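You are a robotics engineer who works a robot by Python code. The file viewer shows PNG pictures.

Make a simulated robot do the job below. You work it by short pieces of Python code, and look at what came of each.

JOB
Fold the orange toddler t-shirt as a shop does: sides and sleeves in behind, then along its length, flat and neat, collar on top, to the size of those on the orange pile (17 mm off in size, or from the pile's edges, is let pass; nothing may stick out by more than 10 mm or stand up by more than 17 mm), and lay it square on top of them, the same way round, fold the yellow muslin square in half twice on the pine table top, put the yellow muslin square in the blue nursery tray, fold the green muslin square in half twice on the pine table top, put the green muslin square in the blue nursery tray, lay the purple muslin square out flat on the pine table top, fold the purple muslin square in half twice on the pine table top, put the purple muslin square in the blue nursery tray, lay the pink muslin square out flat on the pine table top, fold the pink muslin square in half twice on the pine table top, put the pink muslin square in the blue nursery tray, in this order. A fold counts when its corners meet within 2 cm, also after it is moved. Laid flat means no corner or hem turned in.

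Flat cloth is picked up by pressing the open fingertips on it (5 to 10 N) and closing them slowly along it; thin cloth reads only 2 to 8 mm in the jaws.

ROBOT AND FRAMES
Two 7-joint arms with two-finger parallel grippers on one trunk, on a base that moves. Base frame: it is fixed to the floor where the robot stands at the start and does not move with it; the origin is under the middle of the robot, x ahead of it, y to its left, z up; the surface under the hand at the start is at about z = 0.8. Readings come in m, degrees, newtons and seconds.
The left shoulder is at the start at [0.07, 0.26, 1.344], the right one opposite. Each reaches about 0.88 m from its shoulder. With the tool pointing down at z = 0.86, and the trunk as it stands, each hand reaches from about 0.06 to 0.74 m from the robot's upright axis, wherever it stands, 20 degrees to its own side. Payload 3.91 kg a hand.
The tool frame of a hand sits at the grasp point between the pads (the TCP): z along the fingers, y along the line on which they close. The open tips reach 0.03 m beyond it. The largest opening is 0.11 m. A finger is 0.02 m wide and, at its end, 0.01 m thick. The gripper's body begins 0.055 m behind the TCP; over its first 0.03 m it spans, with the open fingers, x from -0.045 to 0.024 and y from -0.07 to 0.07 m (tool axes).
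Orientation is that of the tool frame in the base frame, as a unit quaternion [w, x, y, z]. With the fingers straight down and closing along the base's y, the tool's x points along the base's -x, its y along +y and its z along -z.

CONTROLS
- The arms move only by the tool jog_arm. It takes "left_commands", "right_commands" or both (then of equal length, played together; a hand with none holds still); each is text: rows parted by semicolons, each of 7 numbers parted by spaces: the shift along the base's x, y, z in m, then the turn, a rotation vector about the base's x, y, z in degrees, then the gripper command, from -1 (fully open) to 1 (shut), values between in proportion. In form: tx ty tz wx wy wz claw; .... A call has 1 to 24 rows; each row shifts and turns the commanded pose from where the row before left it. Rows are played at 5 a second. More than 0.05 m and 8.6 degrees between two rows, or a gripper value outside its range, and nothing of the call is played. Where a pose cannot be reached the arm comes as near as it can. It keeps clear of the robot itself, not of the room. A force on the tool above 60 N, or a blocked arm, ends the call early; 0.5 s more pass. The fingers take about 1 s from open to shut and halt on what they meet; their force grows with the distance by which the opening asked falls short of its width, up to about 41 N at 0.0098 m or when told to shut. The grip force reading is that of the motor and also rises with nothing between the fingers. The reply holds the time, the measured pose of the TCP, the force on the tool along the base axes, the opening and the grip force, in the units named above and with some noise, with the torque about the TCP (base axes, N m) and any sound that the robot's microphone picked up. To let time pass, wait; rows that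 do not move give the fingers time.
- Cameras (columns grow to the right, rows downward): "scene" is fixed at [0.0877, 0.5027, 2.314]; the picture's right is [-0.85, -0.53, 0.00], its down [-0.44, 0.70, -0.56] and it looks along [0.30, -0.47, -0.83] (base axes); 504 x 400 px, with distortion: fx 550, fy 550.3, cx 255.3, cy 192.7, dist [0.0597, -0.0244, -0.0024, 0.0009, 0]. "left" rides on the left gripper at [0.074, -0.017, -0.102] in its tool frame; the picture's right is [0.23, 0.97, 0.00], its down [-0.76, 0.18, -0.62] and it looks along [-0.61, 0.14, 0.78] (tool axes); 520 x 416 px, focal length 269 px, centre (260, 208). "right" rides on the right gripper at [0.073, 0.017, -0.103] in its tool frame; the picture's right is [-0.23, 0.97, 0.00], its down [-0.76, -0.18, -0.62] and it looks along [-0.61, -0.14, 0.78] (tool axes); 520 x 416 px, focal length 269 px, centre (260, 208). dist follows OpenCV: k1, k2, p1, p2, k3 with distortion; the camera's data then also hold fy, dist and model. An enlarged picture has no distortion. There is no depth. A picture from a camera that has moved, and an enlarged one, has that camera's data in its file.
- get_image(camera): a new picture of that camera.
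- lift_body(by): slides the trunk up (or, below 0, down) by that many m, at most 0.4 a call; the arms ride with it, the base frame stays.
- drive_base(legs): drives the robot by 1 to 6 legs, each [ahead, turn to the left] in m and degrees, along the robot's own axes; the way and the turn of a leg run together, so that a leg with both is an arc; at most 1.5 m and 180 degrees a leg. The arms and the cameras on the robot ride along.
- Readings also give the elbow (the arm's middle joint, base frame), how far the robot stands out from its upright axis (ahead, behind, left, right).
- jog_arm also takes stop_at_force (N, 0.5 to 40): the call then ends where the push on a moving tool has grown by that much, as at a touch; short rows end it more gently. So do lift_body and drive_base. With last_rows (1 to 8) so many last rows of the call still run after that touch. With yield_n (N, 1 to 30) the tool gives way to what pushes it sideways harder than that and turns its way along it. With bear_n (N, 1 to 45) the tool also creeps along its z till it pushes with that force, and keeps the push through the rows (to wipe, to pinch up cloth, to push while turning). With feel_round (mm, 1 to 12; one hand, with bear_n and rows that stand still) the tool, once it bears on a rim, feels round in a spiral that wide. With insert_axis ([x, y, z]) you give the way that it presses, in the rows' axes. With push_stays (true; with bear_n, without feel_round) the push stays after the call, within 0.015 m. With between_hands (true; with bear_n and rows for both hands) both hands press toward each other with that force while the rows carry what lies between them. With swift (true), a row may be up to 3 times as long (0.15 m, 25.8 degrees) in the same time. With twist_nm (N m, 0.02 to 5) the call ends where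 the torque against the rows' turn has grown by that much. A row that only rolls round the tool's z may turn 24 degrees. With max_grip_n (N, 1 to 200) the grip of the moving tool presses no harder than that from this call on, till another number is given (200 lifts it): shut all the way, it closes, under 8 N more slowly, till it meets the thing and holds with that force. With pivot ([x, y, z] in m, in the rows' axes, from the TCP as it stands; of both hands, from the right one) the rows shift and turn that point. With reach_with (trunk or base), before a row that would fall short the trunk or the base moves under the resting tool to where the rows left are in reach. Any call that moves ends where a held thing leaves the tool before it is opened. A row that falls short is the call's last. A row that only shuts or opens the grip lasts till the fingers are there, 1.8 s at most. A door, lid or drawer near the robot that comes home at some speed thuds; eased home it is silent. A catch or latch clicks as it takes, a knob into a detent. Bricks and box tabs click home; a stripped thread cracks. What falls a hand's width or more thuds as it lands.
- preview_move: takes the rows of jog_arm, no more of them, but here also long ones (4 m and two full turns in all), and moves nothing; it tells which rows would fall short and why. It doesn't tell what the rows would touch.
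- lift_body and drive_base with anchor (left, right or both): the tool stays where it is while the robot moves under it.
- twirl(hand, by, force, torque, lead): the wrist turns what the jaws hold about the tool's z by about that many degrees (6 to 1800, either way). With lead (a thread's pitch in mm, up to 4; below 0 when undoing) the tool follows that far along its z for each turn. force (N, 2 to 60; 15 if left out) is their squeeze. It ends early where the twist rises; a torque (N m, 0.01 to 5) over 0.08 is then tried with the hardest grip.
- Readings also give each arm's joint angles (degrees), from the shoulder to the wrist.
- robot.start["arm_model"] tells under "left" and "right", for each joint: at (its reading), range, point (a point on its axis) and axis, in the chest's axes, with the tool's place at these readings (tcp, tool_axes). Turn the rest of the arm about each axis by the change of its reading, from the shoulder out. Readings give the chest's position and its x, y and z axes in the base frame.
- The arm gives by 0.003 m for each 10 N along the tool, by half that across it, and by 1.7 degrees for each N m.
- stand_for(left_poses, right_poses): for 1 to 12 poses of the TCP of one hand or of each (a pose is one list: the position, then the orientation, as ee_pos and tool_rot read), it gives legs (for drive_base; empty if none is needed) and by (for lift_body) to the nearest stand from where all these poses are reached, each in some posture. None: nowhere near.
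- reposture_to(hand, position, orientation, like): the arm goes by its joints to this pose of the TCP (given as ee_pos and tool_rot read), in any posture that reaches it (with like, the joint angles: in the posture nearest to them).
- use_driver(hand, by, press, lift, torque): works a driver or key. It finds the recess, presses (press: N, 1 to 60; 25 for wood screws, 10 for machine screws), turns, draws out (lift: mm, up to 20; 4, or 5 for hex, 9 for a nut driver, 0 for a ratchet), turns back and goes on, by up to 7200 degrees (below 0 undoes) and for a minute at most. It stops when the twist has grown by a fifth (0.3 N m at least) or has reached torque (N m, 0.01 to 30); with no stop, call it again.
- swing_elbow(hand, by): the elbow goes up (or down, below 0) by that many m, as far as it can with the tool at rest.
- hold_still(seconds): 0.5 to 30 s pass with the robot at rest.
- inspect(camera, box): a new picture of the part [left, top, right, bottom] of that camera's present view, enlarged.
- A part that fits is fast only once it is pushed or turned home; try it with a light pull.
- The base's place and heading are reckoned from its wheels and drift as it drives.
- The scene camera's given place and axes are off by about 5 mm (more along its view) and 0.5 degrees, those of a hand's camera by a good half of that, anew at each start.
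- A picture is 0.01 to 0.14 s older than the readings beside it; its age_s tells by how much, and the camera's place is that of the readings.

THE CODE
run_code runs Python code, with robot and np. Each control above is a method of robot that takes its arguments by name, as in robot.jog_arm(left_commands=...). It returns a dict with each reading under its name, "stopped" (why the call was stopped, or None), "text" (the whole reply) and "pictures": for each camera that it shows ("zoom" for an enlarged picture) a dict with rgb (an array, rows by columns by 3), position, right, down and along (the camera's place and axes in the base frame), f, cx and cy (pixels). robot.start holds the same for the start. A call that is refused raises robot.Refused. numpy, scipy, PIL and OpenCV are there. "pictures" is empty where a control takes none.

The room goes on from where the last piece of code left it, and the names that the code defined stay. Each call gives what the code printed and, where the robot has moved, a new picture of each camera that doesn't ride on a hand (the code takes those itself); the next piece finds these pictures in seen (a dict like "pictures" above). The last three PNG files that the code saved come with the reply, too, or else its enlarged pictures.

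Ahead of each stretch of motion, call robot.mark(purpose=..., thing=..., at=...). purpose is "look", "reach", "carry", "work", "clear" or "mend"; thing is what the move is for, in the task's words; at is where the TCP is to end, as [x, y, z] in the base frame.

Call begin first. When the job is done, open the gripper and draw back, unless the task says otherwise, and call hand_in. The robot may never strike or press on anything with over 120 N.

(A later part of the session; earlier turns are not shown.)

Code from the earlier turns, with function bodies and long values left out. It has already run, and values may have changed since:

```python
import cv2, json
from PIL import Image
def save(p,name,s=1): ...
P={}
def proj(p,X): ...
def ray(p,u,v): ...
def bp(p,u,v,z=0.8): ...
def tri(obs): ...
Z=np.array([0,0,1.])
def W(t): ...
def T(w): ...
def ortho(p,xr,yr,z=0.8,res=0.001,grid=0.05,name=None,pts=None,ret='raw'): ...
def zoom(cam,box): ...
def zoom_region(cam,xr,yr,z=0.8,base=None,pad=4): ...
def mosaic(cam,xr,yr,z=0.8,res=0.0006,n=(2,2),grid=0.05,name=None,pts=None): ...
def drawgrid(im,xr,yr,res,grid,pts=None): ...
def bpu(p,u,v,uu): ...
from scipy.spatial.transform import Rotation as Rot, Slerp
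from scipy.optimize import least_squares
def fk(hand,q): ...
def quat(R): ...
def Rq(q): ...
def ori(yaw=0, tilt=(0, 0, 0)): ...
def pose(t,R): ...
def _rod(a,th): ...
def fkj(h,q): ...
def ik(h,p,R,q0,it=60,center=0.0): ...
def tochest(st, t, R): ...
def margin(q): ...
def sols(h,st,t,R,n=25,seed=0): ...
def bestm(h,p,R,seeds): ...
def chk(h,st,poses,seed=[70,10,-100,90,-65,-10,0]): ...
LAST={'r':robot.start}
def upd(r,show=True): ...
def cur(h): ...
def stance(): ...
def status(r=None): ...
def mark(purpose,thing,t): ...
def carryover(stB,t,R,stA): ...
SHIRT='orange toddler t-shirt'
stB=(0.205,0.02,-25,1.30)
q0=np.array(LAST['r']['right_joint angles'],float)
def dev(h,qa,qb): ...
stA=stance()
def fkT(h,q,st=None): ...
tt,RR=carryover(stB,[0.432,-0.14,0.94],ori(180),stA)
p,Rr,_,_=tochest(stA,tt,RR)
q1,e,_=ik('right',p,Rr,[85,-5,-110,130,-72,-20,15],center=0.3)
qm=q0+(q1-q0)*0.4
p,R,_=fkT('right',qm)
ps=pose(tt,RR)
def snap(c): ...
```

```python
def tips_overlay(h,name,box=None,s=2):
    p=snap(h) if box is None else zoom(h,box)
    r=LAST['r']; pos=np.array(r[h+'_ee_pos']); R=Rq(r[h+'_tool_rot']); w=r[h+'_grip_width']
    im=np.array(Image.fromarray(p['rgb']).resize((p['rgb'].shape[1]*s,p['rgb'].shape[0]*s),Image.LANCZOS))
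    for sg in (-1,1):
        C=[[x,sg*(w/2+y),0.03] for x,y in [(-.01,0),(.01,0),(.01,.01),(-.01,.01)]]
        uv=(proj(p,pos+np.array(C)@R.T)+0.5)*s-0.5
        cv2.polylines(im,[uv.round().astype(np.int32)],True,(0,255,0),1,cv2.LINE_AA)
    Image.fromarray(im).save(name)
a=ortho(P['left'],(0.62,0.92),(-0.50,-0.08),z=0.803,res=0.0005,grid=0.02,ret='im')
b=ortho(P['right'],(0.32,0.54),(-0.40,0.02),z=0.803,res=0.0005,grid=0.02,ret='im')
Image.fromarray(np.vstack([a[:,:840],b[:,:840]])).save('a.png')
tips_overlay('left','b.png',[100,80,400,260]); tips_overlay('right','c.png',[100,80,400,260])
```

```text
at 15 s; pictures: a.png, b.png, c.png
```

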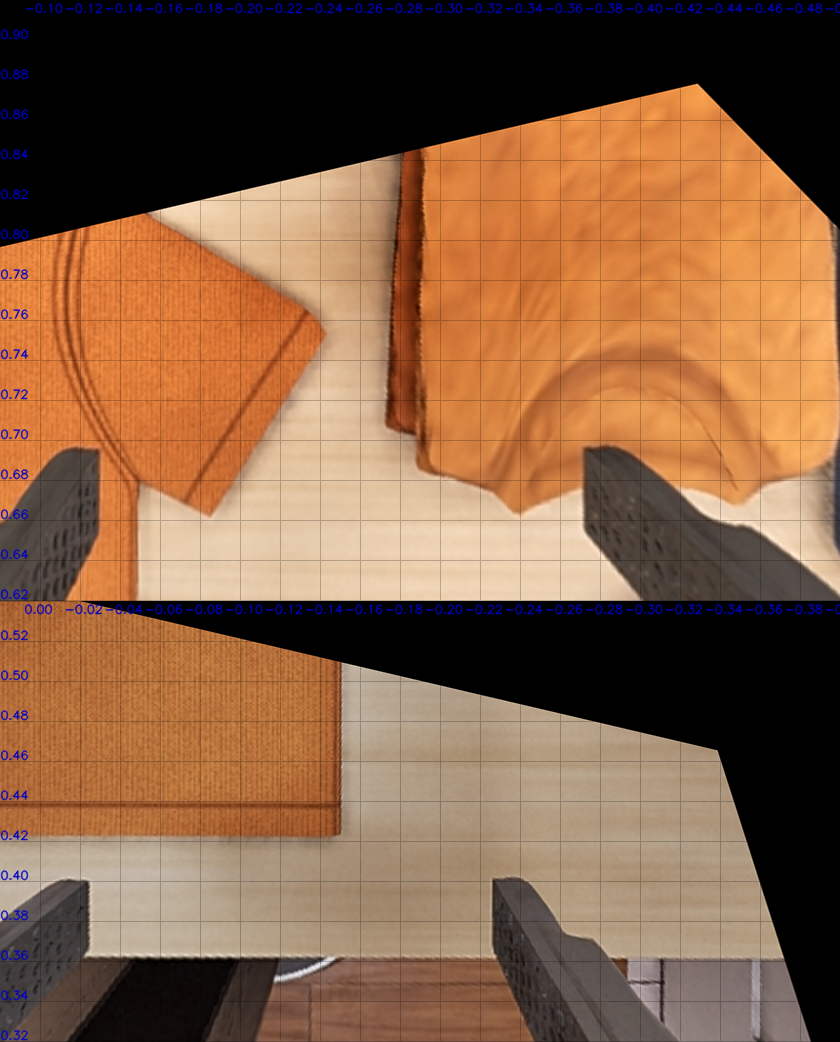

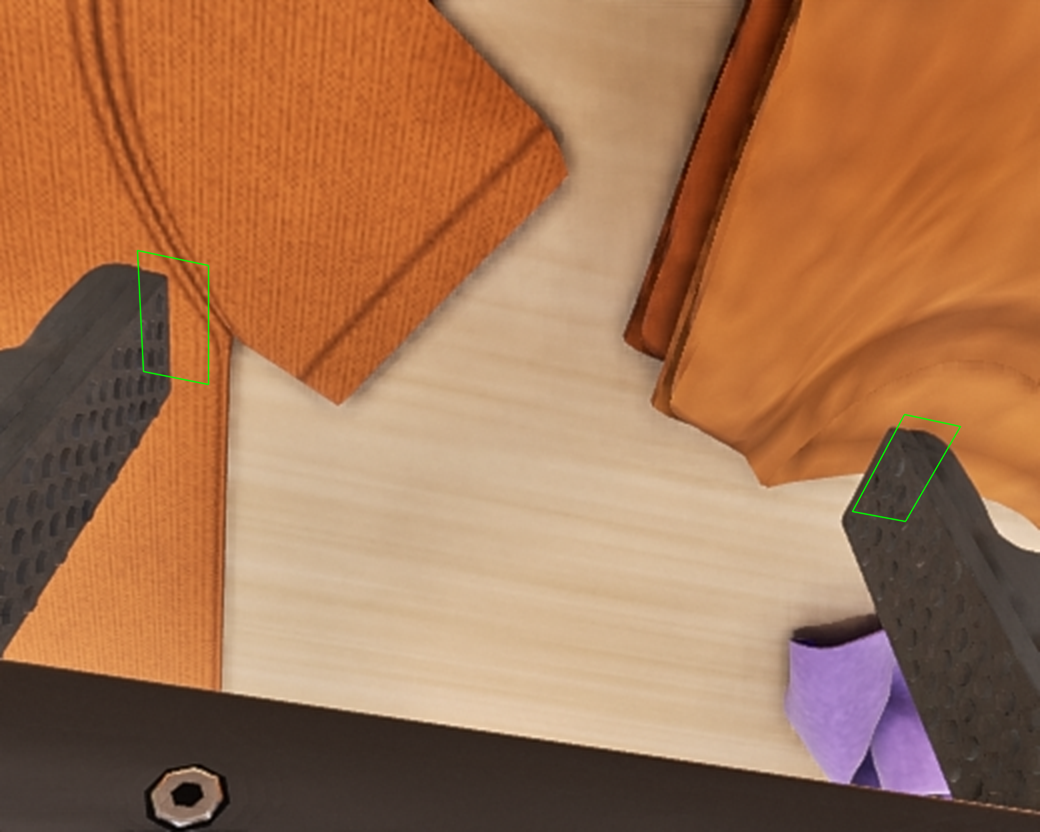

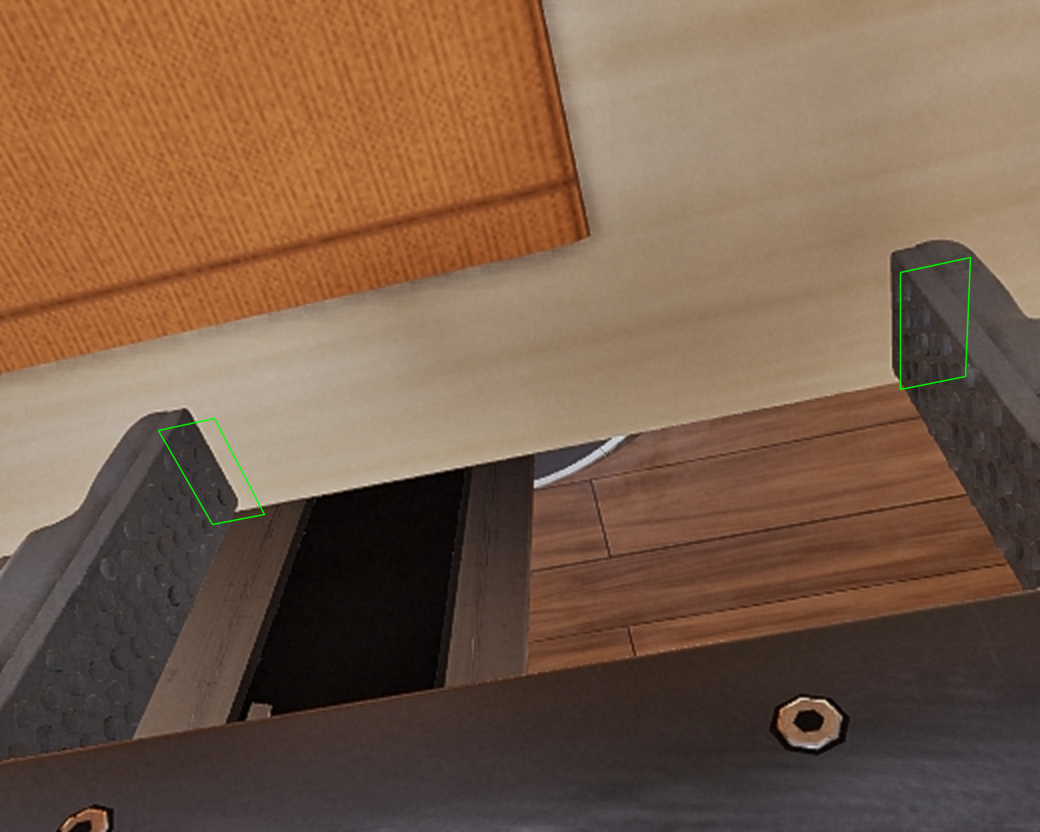

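```python
obs={'left':[(167,275),(171,393),(889,428),(842,520)],'right':[(188,409),(238,510),(891,254),(893,372)]}
CAL={}
for h in obs:
    p=zoom(h,[100,80,400,260]); r=LAST['r']; pos=np.array(r[h+'_ee_pos']); R=Rq(r[h+'_tool_rot'])
    C=np.array([[.01,-.055,.03],[-.01,-.055,.03],[.01,.055,.03],[-.01,.055,.03]])
    o=(np.array(obs[h])+0.5)/2-0.5
    def res(d):
        pp=dict(p); pp['position']=p['position']+R@d[:3]; return (proj(pp,pos+C@R.T)-o).ravel()
    s=least_squares(res,np.zeros(3)); print(h,s.x*1000,s.fun.round(1),'cam in tool',R.T@(p['position']-pos))
    CAL[h]=s.x
```

```text
left [-0.201  4.017  5.374] [ 0.5 -1.4  0.2  0.9  0.9 -1.3 -1.7  2.1] cam in tool [ 0.073 -0.018 -0.102]
right [-4.22   1.956  2.743] [-1.1 -0.8  0.9 -1.9  0.4  0.2 -0.1  2.3] cam in tool [ 0.074  0.017 -0.103]
at 15 s; pictures: 049_zoom.png, 050_zoom.png
```

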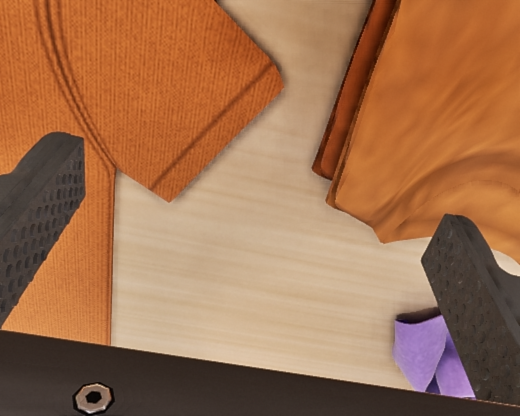

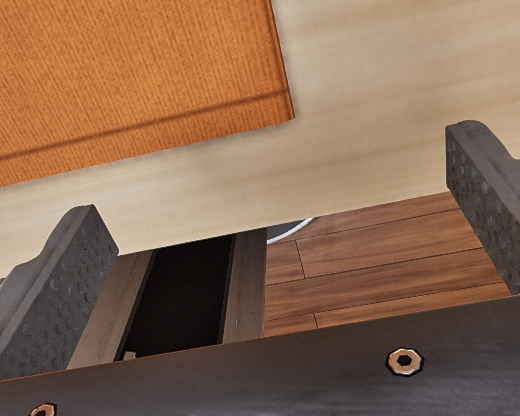

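```python
def fix(h,p):
    if h in CAL:
        p=dict(p); p['position']=np.array(p['position'])+Rq(LAST['r'][h+'_tool_rot'])@CAL[h]
    return p
def snap(c): return fix(c,robot.get_image(camera=c)['pictures'][c])
def zoom(cam,box): return fix(cam,robot.inspect(camera=cam,box=[int(b) for b in box])['pictures']['zoom'])
GW={'left':0.11,'right':0.11}   # commanded openings
def claw(w): return float(np.clip(1-w/0.055,-1,1))
def rows_from(h,traj,start=None):
    p,R=start or cur(h); out=[]
    for (pp,RR,w) in traj:
        d=W(np.array(pp)-p); rv=W(Rot.from_matrix(RR@R.T).as_rotvec(degrees=True))
        out.append('%.5f %.5f %.5f %.3f %.3f %.3f %.4f'%(*d,*rv,claw(w))); p,R=np.array(pp,float),RR
    return out
def slerp(Ra,Rb,s): return Rot.from_rotvec(s*Rot.from_matrix(Rb@Ra.T).as_rotvec()).as_matrix()@Ra
def ease(s): return 0.35*s+0.65*s*s*(3-2*s)
from scipy.interpolate import PchipInterpolator
def path(h,wps,n,ts=None,start=None,eas=True):
    # wps: list of (p,R,w); None keeps the value. smooth curve through them in n rows
    p,R=start or cur(h); L=[(np.array(p),R,GW[h])]
    for w in wps: L.append((np.array(w[0],float) if w[0] is not None else L[-1][0], w[1] if w[1] is not None else L[-1][1], w[2] if w[2] is not None else L[-1][2]))
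    if ts is None:
        d=[max(np.linalg.norm(b[0]-a[0]),Rot.from_matrix(b[1]@a[1].T).magnitude()*0.3,1e-4) for a,b in zip(L,L[1:])]
        ts=np.cumsum(d)/sum(d)
    ts=np.r_[0,ts]; f=PchipInterpolator(ts,np.array([l[0] for l in L])); out=[]
    for i in range(1,n+1):
        s=ease(i/n) if eas else i/n; k=min(np.searchsorted(ts,s-1e-9)-1,len(L)-2); k=max(k,0); a=np.clip((s-ts[k])/(ts[k+1]-ts[k]),0,1)
        out.append((f(s),slerp(L[k][1],L[k+1][1],a),L[k][2]+(L[k+1][2]-L[k][2])*a))
    return out
def play(left=None,right=None,preview=True,force=False,show=True,**kw):
    tr={h:t for h,t in (('left',left),('right',right)) if t}
    n=max(len(t) for t in tr.values())
    tr={h:list(t)+[t[-1]]*(n-len(t)) for h,t in tr.items()}
    rows={h:rows_from(h,t) for h,t in tr.items()}
    for i in range(0,n,24):
        a={h+'_commands':';'.join(rows[h][i:i+24]) for h in tr}
        if preview:
            pv=robot.preview_move(**a)
            if any('short' in k for k in pv):
                print('PREVIEW:',pv['text'])
                if not force: return None
        r=upd(robot.jog_arm(**a,**kw),show=False)
        for h in tr: GW[h]=tr[h][min(i+23,n-1)][2]
        if r.get('stopped'): break
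    if show or r.get('stopped'): status(r)
    return r
def pv(left=None,right=None):
    a={h+'_commands':';'.join(rows_from(h,t)[:24]) for h,t in (('left',left),('right',right)) if t}
    print(robot.preview_move(**a)['text'])
for c in ('left','right'): P[c]=snap(c)
print(T(bp(P['left'],526/2,201/2,0.803)),T(bp(P['left'],332/2,293/2,0.803)),T(bp(P['right'],539/2,236/2,0.803)))
mark('reach',SHIRT,[0.757,-0.228,0.848])
play(path('left',[([0.758,-0.228,0.848],ori(180),0.028)],7),path('right',[([0.434,-0.135,0.848],ori(180),0.028)],7))
tips_overlay('left','a.png',[140,60,400,268]); tips_overlay('right','b.png',[140,60,400,268])
```

```text
[ 0.754 -0.246  0.803] [ 0.682 -0.154  0.803] [ 0.42  -0.152  0.803]
  * left joints allow a turn about the tool's z of : [180.0, -200.0]
  * right joints allow a turn about the tool's z of : [160.0, -180.0]
t=16.5 stance [  0.209   0.016 -24.937   1.3  ]
  l p [ 0.758 -0.227  0.848] z [ 0. -0. -1.] x [ 1. -0.  0.] w 0.0281 g 0.0 F [-0.1 -0.2  0.1] q [  77  -15 -123   33  -62   17   -9] elb [ 0.64 -0.04  1.21]
  r p [ 0.433 -0.135  0.848] z [-0. -0. -1.] x [ 1. -0. -0.] w 0.0283 g 0.0 F [ 0.2 -0.2  0.3] q [  79   -8 -126  120  -65  -26   10] elb [ 0.52 -0.33  1.21]
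at 17 s; pictures: scene, a.png, b.png
```

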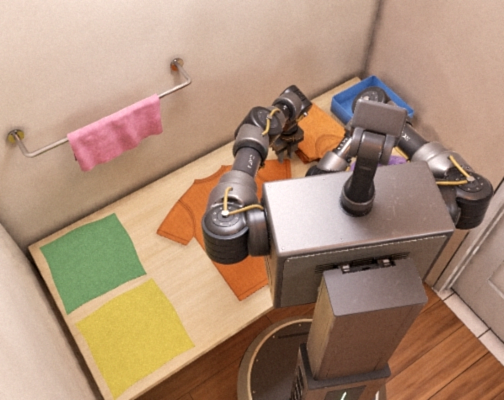

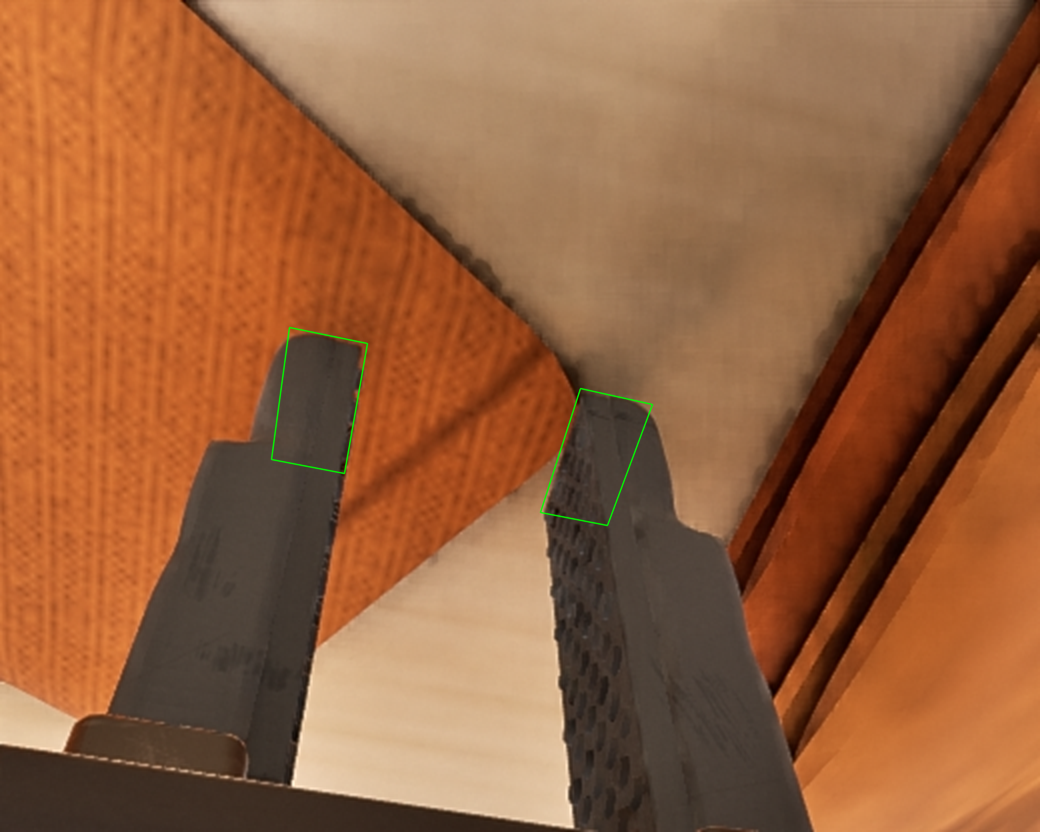

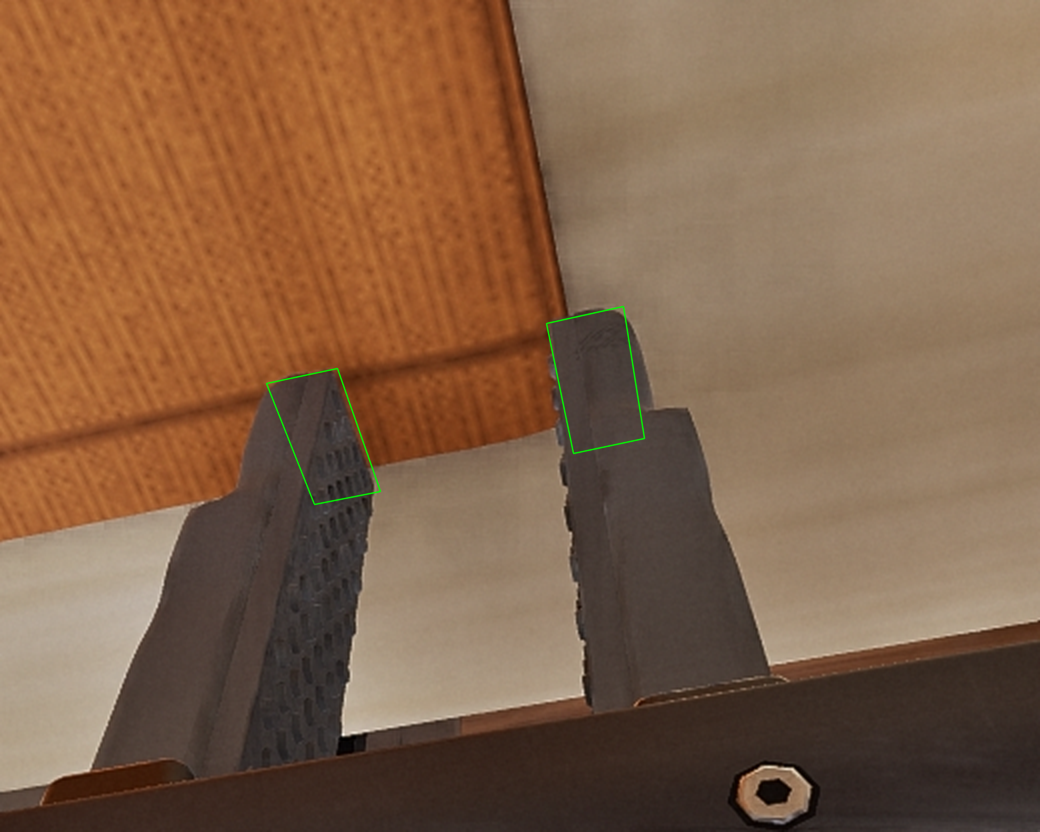

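```python
obs2={'left':[(362,344),(342,473),(581,392),(544,511)],'right':[(333,372),(376,492),(548,322)]}
for h in obs:
    r=LAST['r']; pos=np.array(r[h+'_ee_pos']); R=Rq(r[h+'_tool_rot'])
    p1=robot.inspect(camera=h,box=[100,80,400,260])['pictures']['zoom']; p2=robot.inspect(camera=h,box=[140,60,400,268])['pictures']['zoom']
    def res(d):
        out=[]
        for p,o,w in ((p1,obs[h],0.11),(p2,obs2[h],r[h+'_grip_width'])):
            y=w/2+d[3]; C=np.array([[.01,-y,.03],[-.01,-y,.03],[.01,y,.03],[-.01,y,.03]])[:len(o)]
            pp=dict(p); pp['position']=p['position']+R@d[:3]; out+=list((proj(pp,pos+C@R.T)-((np.array(o)+0.5)/2-0.5)).ravel())
        return out
    s=least_squares(res,np.zeros(4)); print(h,s.x*1000,np.abs(s.fun).max()); CAL[h]=s.x[:3]
pl=zoom('left',[140,60,400,268]); pr=zoom('right',[140,60,400,268])
print('sleeve hem-line end',T(bp(pl,545/2,341/2,0.803)),'edge',T(bp(pr,545/2,200/2,0.803)),'hem',T(bp(pr,460/2,448/2,0.803)))
mark('reach',SHIRT,[0.757,-0.227,0.832])
play(path('left',[([0.757,-0.227,0.836],ori(180),0.028)],2),path('right',[([0.433,-0.135,0.836],ori(180),0.028)],2))
def still(h,n,w=None):
    p,R=cur(h); return [(p,R,GW[h] if w is None else w)]*n
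r=play(still('left',5),still('right',5),bear_n=7)
print(r['text'])
```

```text
left [0.884 3.839 3.747 0.717] 1.6507784271516925
right [-3.462  2.323  1.519  0.617] 2.004616080451001
sleeve hem-line end [ 0.767 -0.238  0.803] edge [ 0.454 -0.153  0.803] hem [ 0.419 -0.132  0.803]
  * left joints allow a turn about the tool's z of : [180.0, -190.0]
  * right joints allow a turn about the tool's z of : [160.0, -180.0]
t=17.4 stance [  0.209   0.016 -24.937   1.3  ]
  l p [ 0.756 -0.227  0.836] z [-0.01  0.   -1.  ] x [ 1.   -0.   -0.01] w 0.0281 g 0.1 F [-0.3 -0.3  0. ] q [  75  -17 -126   28  -62   20  -10] elb [ 0.63 -0.04  1.19]
  r p [ 0.433 -0.134  0.836] z [ 0. -0. -1.] x [ 1. -0.  0.] w 0.0283 g 0.1 F [ 0.  -0.1  0.2] q [  77   -8 -127  118  -65  -28    9] elb [ 0.52 -0.33  1.2 ]
  * left_mean force : [0.06, 0.51, 3.32]
  * right_mean force : [0.03, -0.73, 3.99]
  * left joints allow a turn about the tool's z of : [180.0, -80.0]
  * right joints allow a turn about the tool's z of : [160.0, -180.0]
t=18.6 stance [  0.208   0.017 -24.929   1.3  ]
  l p [ 0.757 -0.227  0.832] z [-0.  0. -1.] x [ 1. -0. -0.] w 0.0281 g 0.1 F [-0.1  1.   7. ] q [  74  -18 -128   25  -61   22  -10] elb [ 0.62 -0.05  1.19]
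  r p [ 0.433 -0.134  0.833] z [ 0. -0. -1.] x [ 1. -0.  0.] w 0.0281 g 0.1 F [ 0.5 -1.5  7.6] q [  76   -8 -127  118  -64  -28    8] elb [ 0.52 -0.33  1.2 ]
time: 18.6
left_ee_pos: [0.5994, -0.515, 0.8321]
left_tool_rot: [-0.002, 0.978, -0.208, -0.002]
left_ft_force: [0.3, 1.0, 7.0]
left_mean force: [0.06, 0.51, 3.32]
left_wrist_torque: [0.05, 0.01, -0.01]
left_grip_width: 0.0281
left_gripper_force: 0.1
left_joint angles: [74.5, -18.5, -128.3, 25.3, -60.8, 22.1, -10.5]
left_elbow: [0.551, -0.297, 1.188]
right_ee_pos: [0.3409, -0.2985, 0.8325]
right_tool_rot: [0.001, 0.978, -0.208, 0.002]
right_ft_force: [-0.2, -1.6, 7.6]
right_mean force: [0.03, -0.73, 3.99]
right_wrist_torque: [0.13, -0.01, 0.0]
right_grip_width: 0.0281
right_gripper_force: 0.1
right_joint angles: [76.4, -7.5, -126.9, 117.7, -64.2, -28.0, 8.3]
right_elbow: [0.338, -0.514, 1.195]
left joints allow a turn about the tool's z of: [180.0, -80.0]
right joints allow a turn about the tool's z of: [160.0, -180.0]
trunk travel left (down, up): [-0.811, 0.129]
robot x, y, heading: [0.199, -0.0677, -48.9]
stands out: [0.68, 0.28, 0.33, 0.32]
chest position: [0.197, -0.069, 1.3005]
chest axes: [[0.657, -0.7539, 0.0009], [0.7539, 0.657, 0.0], [-0.0006, 0.0007, 1.0]]
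at 19 s; pictures: scene, 061_zoom.png, 062_zoom.png, 063_zoom.png
```

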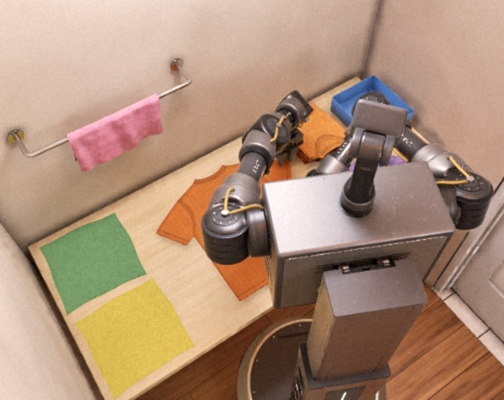

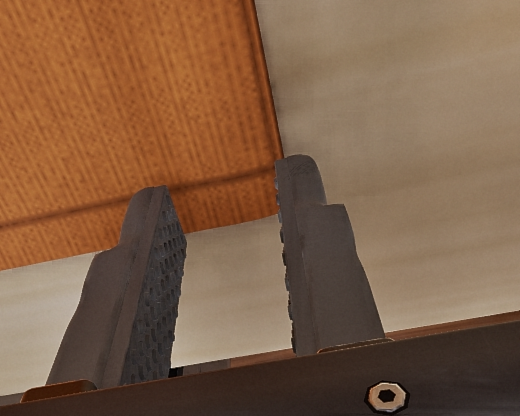

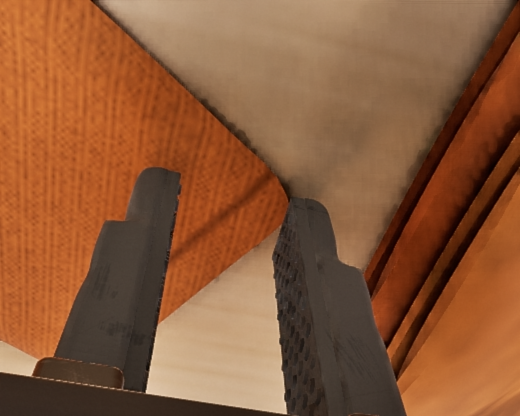

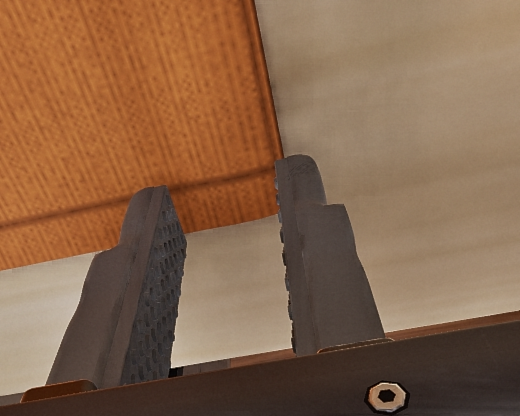

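```python
def pinch_traj(h,inward,wend=0.006,step=0.004,frac=1.0):
    p,R=cur(h); w0=GW[h]; out=[]; inward=np.array(inward,float)
    w=w0
    while w-step>=0.0119:
        w-=step; out.append((p+inward*frac*(w0-w)/2,R,w))
    out.append((p+inward*frac*(w0-wend)/2,R,0.0)); out.append(out[-1]); out.append(out[-1])
    return out
def both(name,box=[120,40,420,280],s=1):
    ims=[zoom(h,box)['rgb'] for h in ('left','right')]
    im=Image.fromarray(np.hstack(ims)); im.resize((int(im.width*s*1.4),int(im.height*s*1.4)),Image.LANCZOS).save(name)
mark('reach',SHIRT,[0.757,-0.216,0.832])
r=play(pinch_traj('left',[0,1,0]),pinch_traj('right',[0,1,0]),bear_n=7)
both('a.png')
```

```text
* left_mean force : [-0.93, -1.67, 6.52]
  * right_mean force : [-0.3, -1.95, 6.85]
  * left joints allow a turn about the tool's z of : [180.0, -220.0]
  * right joints allow a turn about the tool's z of : [160.0, -180.0]
t=20.2 stance [  0.208   0.016 -24.937   1.3  ]
  l p [ 0.756 -0.218  0.832] z [ 0. -0. -1.] x [ 1. -0.  0.] w 0.0013 g 40.7 F [-0.  -1.7  6.3] q [  76  -14 -122   34  -61   15   -9] elb [ 0.65 -0.03  1.2 ]
  r p [ 0.433 -0.124  0.833] z [ 0.   -0.01 -1.  ] x [ 1. -0.  0.] w 0.0042 g 6.1 F [ 0.9 -1.5  6.5] q [  76   -9 -126  117  -65  -27   10] elb [ 0.52 -0.32  1.19]
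at 20 s; pictures: scene, a.png
```

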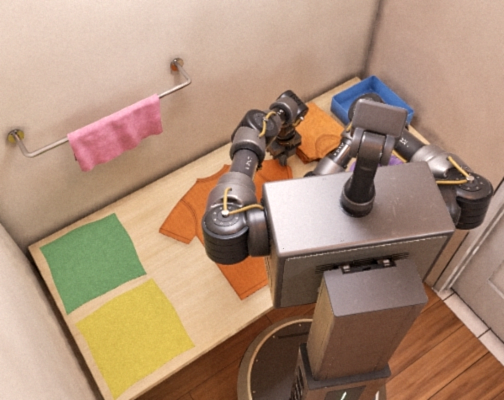

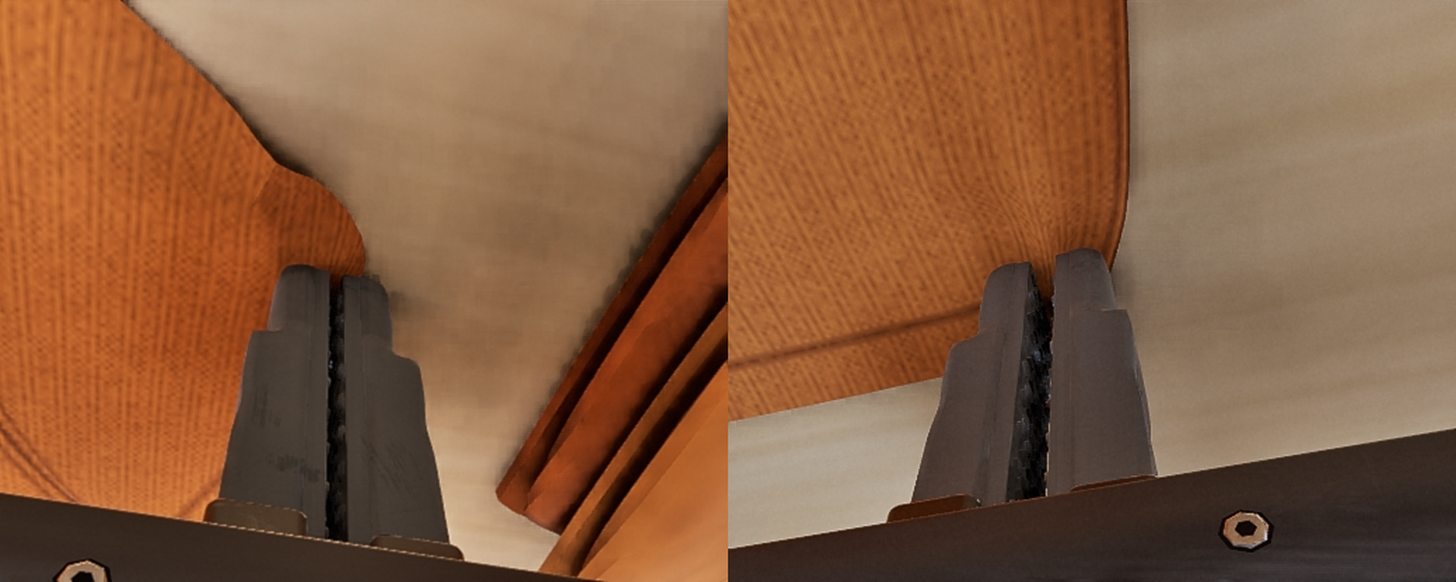

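```python
def arc(p0,p1,h,ths,R0_,R1_,w=0.0,zend=None):
    p0=np.array(p0,float); p1=np.array(p1,float); out=[]
    for th in ths:
        a=np.radians(th); s=(1-np.cos(a))/2
        out.append((p0+(p1-p0)*s+Z*h*np.sin(a),slerp(R0_,R1_,th/180),w))
    return out
A_l=(cur('left')[0],[0.757,0.058,0.842],0.105); A_r=(cur('right')[0],[0.433,-0.033,0.842],0.036)
mark('work',SHIRT,A_l[1])
ths=[6,16,28,40,52]
r=play(arc(*A_l,ths,ori(180),ori(180)),arc(*A_r,ths,ori(180),ori(180)))
both('a.png',[0,0,520,416])
save(zoom('scene',[140,110,340,270]),'b.png',2)
```

```text
* left joints allow a turn about the tool's z of : [190.0, -180.0]
  * right joints allow a turn about the tool's z of : [160.0, -190.0]
t=22.4 stance [  0.209   0.016 -24.933   1.3  ]
  l p [ 0.757 -0.163  0.914] z [-0.  0. -1.] x [ 1. -0. -0.] w 0.0013 g 40.8 F [-0.1 -0.  -0.2] q [  86    3 -111   67  -69    4    1] elb [0.72 0.05 1.26]
  r p [ 0.433 -0.106  0.86 ] z [ 0.    0.01 -1.  ] x [ 1. -0.  0.] w 0.0042 g 5.5 F [ 0.2 -0.  -0.1] q [  79  -12 -123  120  -67  -25   15] elb [ 0.53 -0.3   1.21]
at 23 s; pictures: scene, a.png, b.png
```

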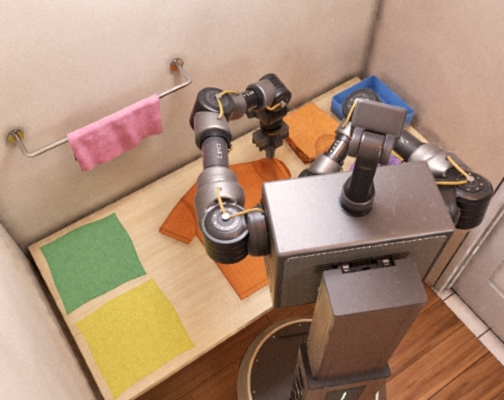

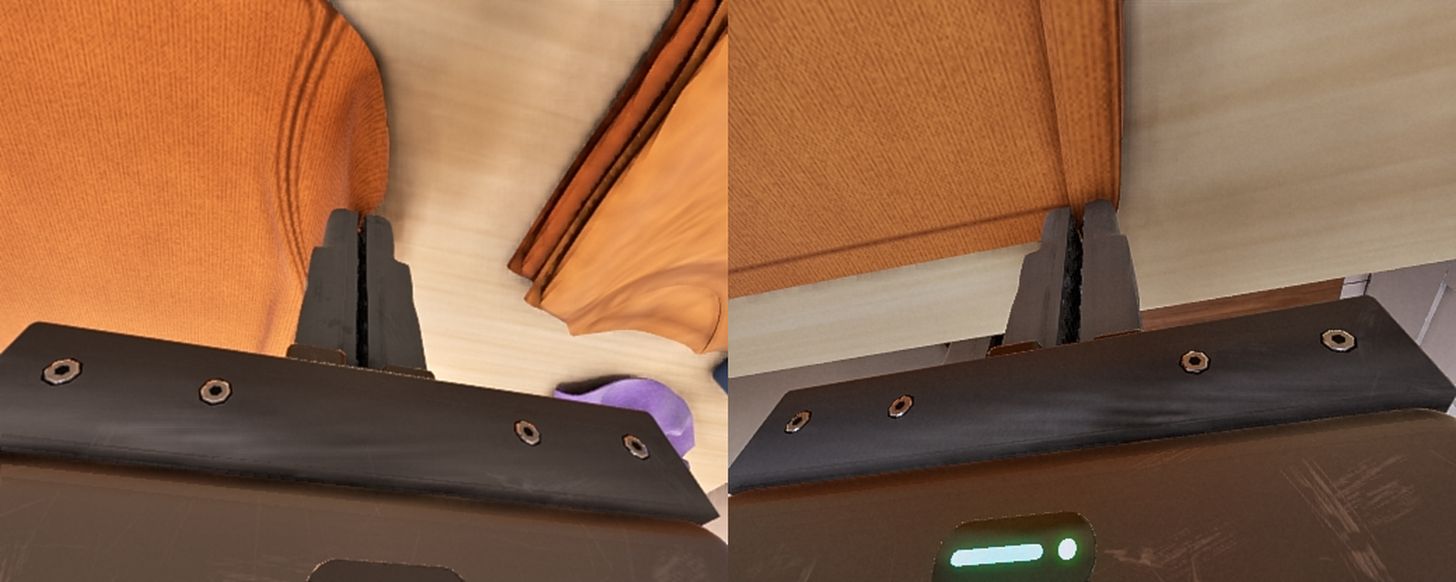

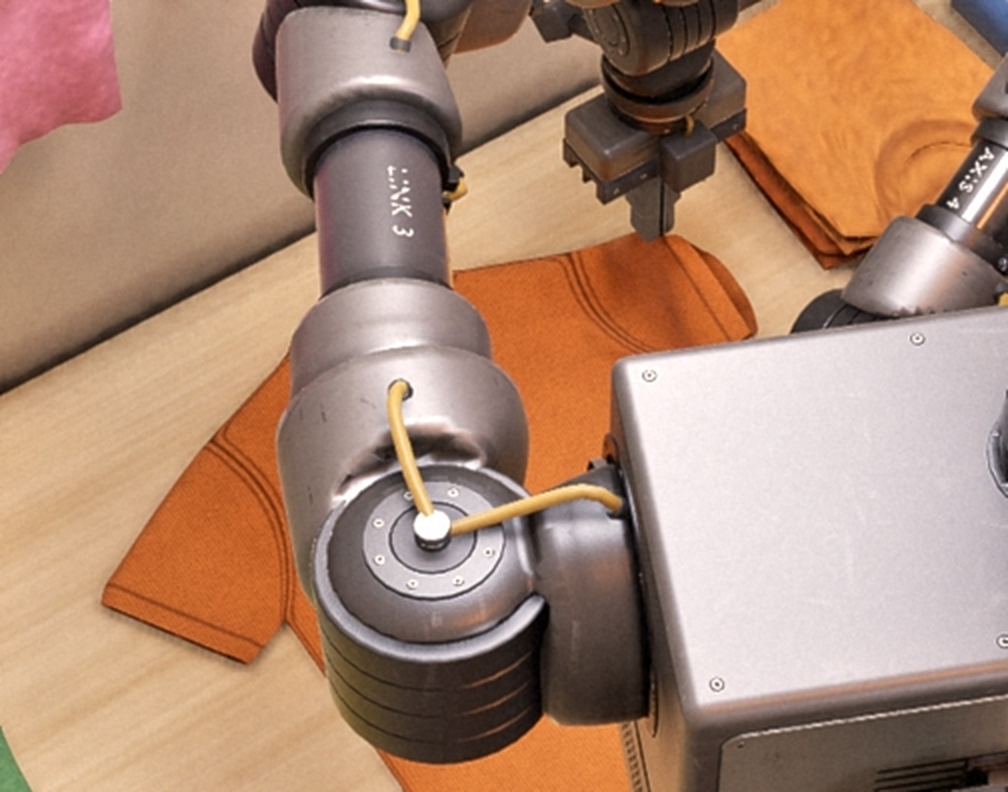

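```python
def tipT(tr): return [(np.array(p)-0.03*R[:,2],R,w) for p,R,w in tr]
def tip(h):
    p,R=cur(h); return p+0.03*R[:,2]
ths=[66,80,94,108,122,136,149,161,170]
L=arc(A_l[0]-0.03*Z,[0.757,0.058,0.812],0.105,ths,ori(180),ori(180))
L=[(p,ori(180,(-30*(i+1)/len(L),0,0)),w) for i,(p,R,w) in enumerate(L)]
r=play(tipT(L),arc(*A_r,ths,ori(180),ori(180)))
both('a.png',[0,0,520,416])
save(zoom('scene',[140,110,340,270]),'b.png',2)
def orth2(name,xr,yr,z=0.804,res=0.0006,grid=0.02,cams=('left','right'),vert=False,pts=None):
    ims=[ortho(snap(c),xr,yr,z=z,res=res,grid=grid,ret='im',pts=pts) for c in cams]
    Image.fromarray(np.vstack(ims) if vert else np.hstack(ims)).save(name)
orth2('c.png',(0.38,0.9),(-0.2,0.16))
```

```text
* left joints allow a turn about the tool's z of : [150.0, -200.0]
  * right joints allow a turn about the tool's z of : [150.0, -190.0]
t=27.5 stance [  0.209   0.017 -24.933   1.3  ]
  l p [0.757 0.07  0.856] z [-0.   -0.49 -0.87] x [ 1.  0. -0.] w 0.0013 g 40.9 F [-0.  -0.2  0.1] q [  69   56 -106  104  -32   -7  -26] elb [0.71 0.4  1.21]
  r p [ 0.433 -0.034  0.848] z [-0. -0. -1.] x [ 1. -0. -0.] w 0.0042 g 5.8 F [0.3 0.  0.1] q [  74  -22 -122  110  -70  -22   17] elb [ 0.53 -0.23  1.19]
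at 27 s; pictures: scene, a.png, b.png, c.png
```

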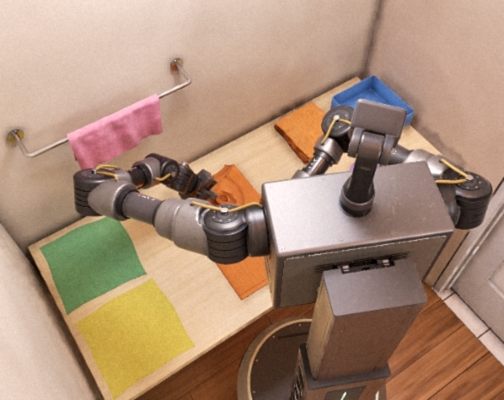

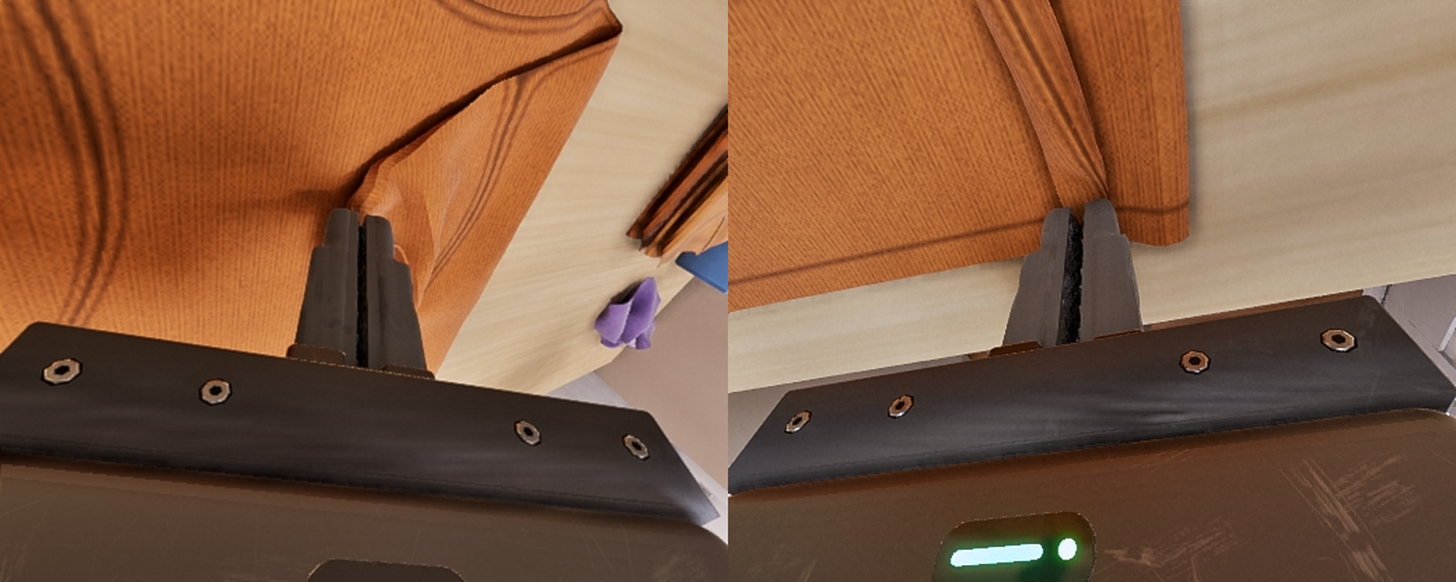

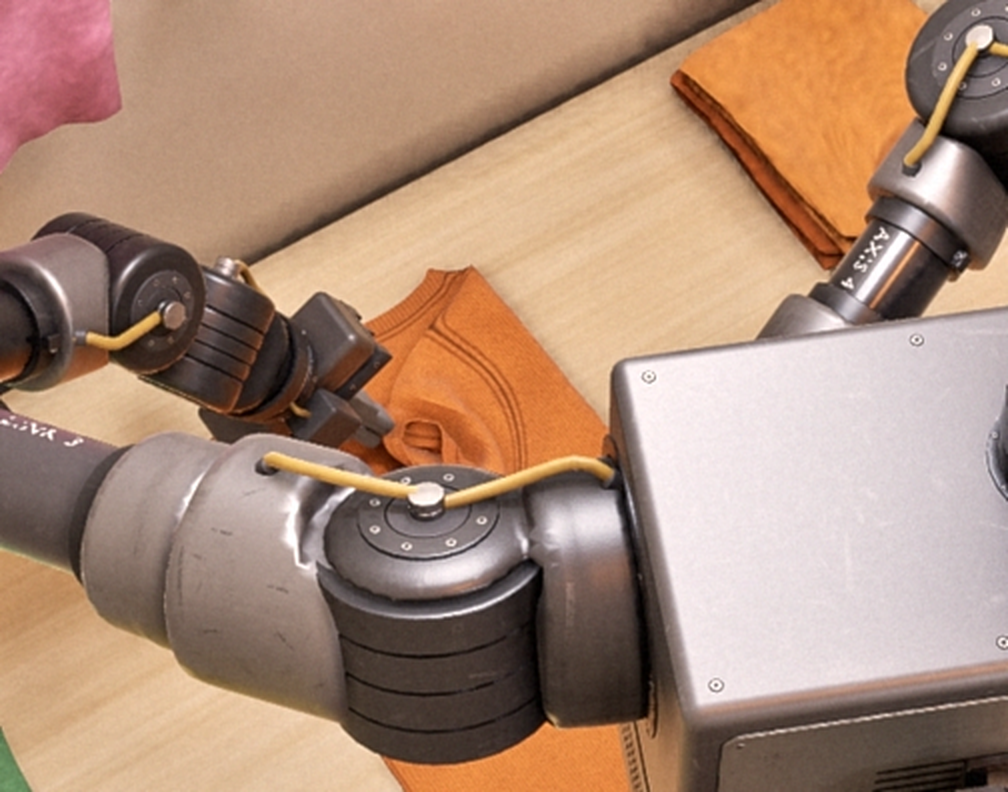

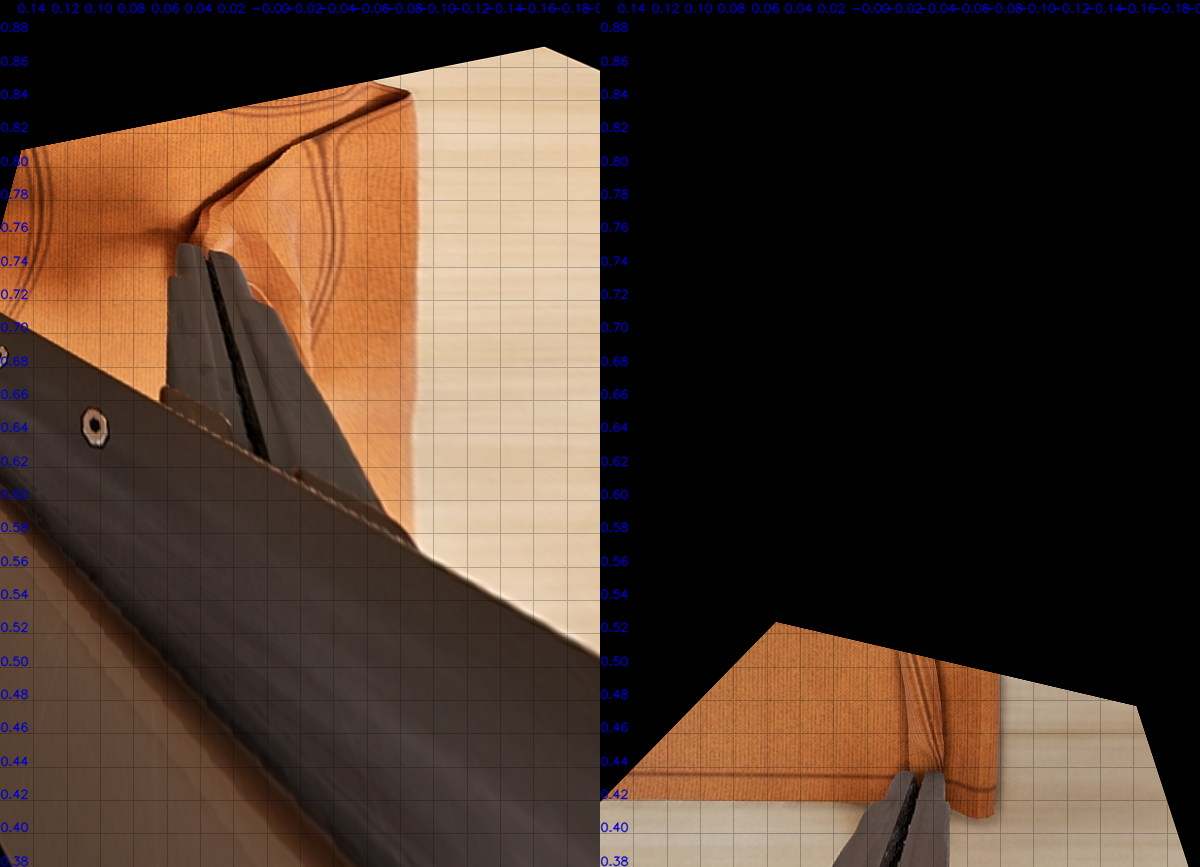

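```python
Rl=ori(180,(-38,0,0))
def TP(t,R): return np.array(t,float)-0.03*R[:,2]
mark('work',SHIRT,TP([0.757,0.072,0.816],Rl))
r=play(path('left',[(TP([0.757,0.072,0.816],Rl),Rl,0)],4),path('right',[([0.437,-0.022,0.843],ori(180),0)],4))
orth2('a.png',(0.38,0.9),(-0.2,0.16),z=0.808)
both('b.png')
```

```text
* left joints allow a turn about the tool's z of : [140.0, -210.0]
  * right joints allow a turn about the tool's z of : [160.0, -180.0]
t=28.6 stance [  0.209   0.017 -24.937   1.3  ]
  l p [0.757 0.091 0.84 ] z [-0.   -0.62 -0.79] x [ 1.  0. -0.] w 0.0013 g 40.9 F [-0.3 -0.5  0. ] q [  62   60 -106  101  -20    1  -35] elb [0.68 0.43 1.19]
  r p [ 0.437 -0.022  0.844] z [-0.01 -0.   -1.  ] x [ 1.   -0.   -0.01] w 0.0042 g 6.3 F [ 0.1 -0.4  0.4] q [  74  -24 -122  107  -70  -21   16] elb [ 0.53 -0.22  1.19]
at 29 s; pictures: scene, a.png, b.png
```

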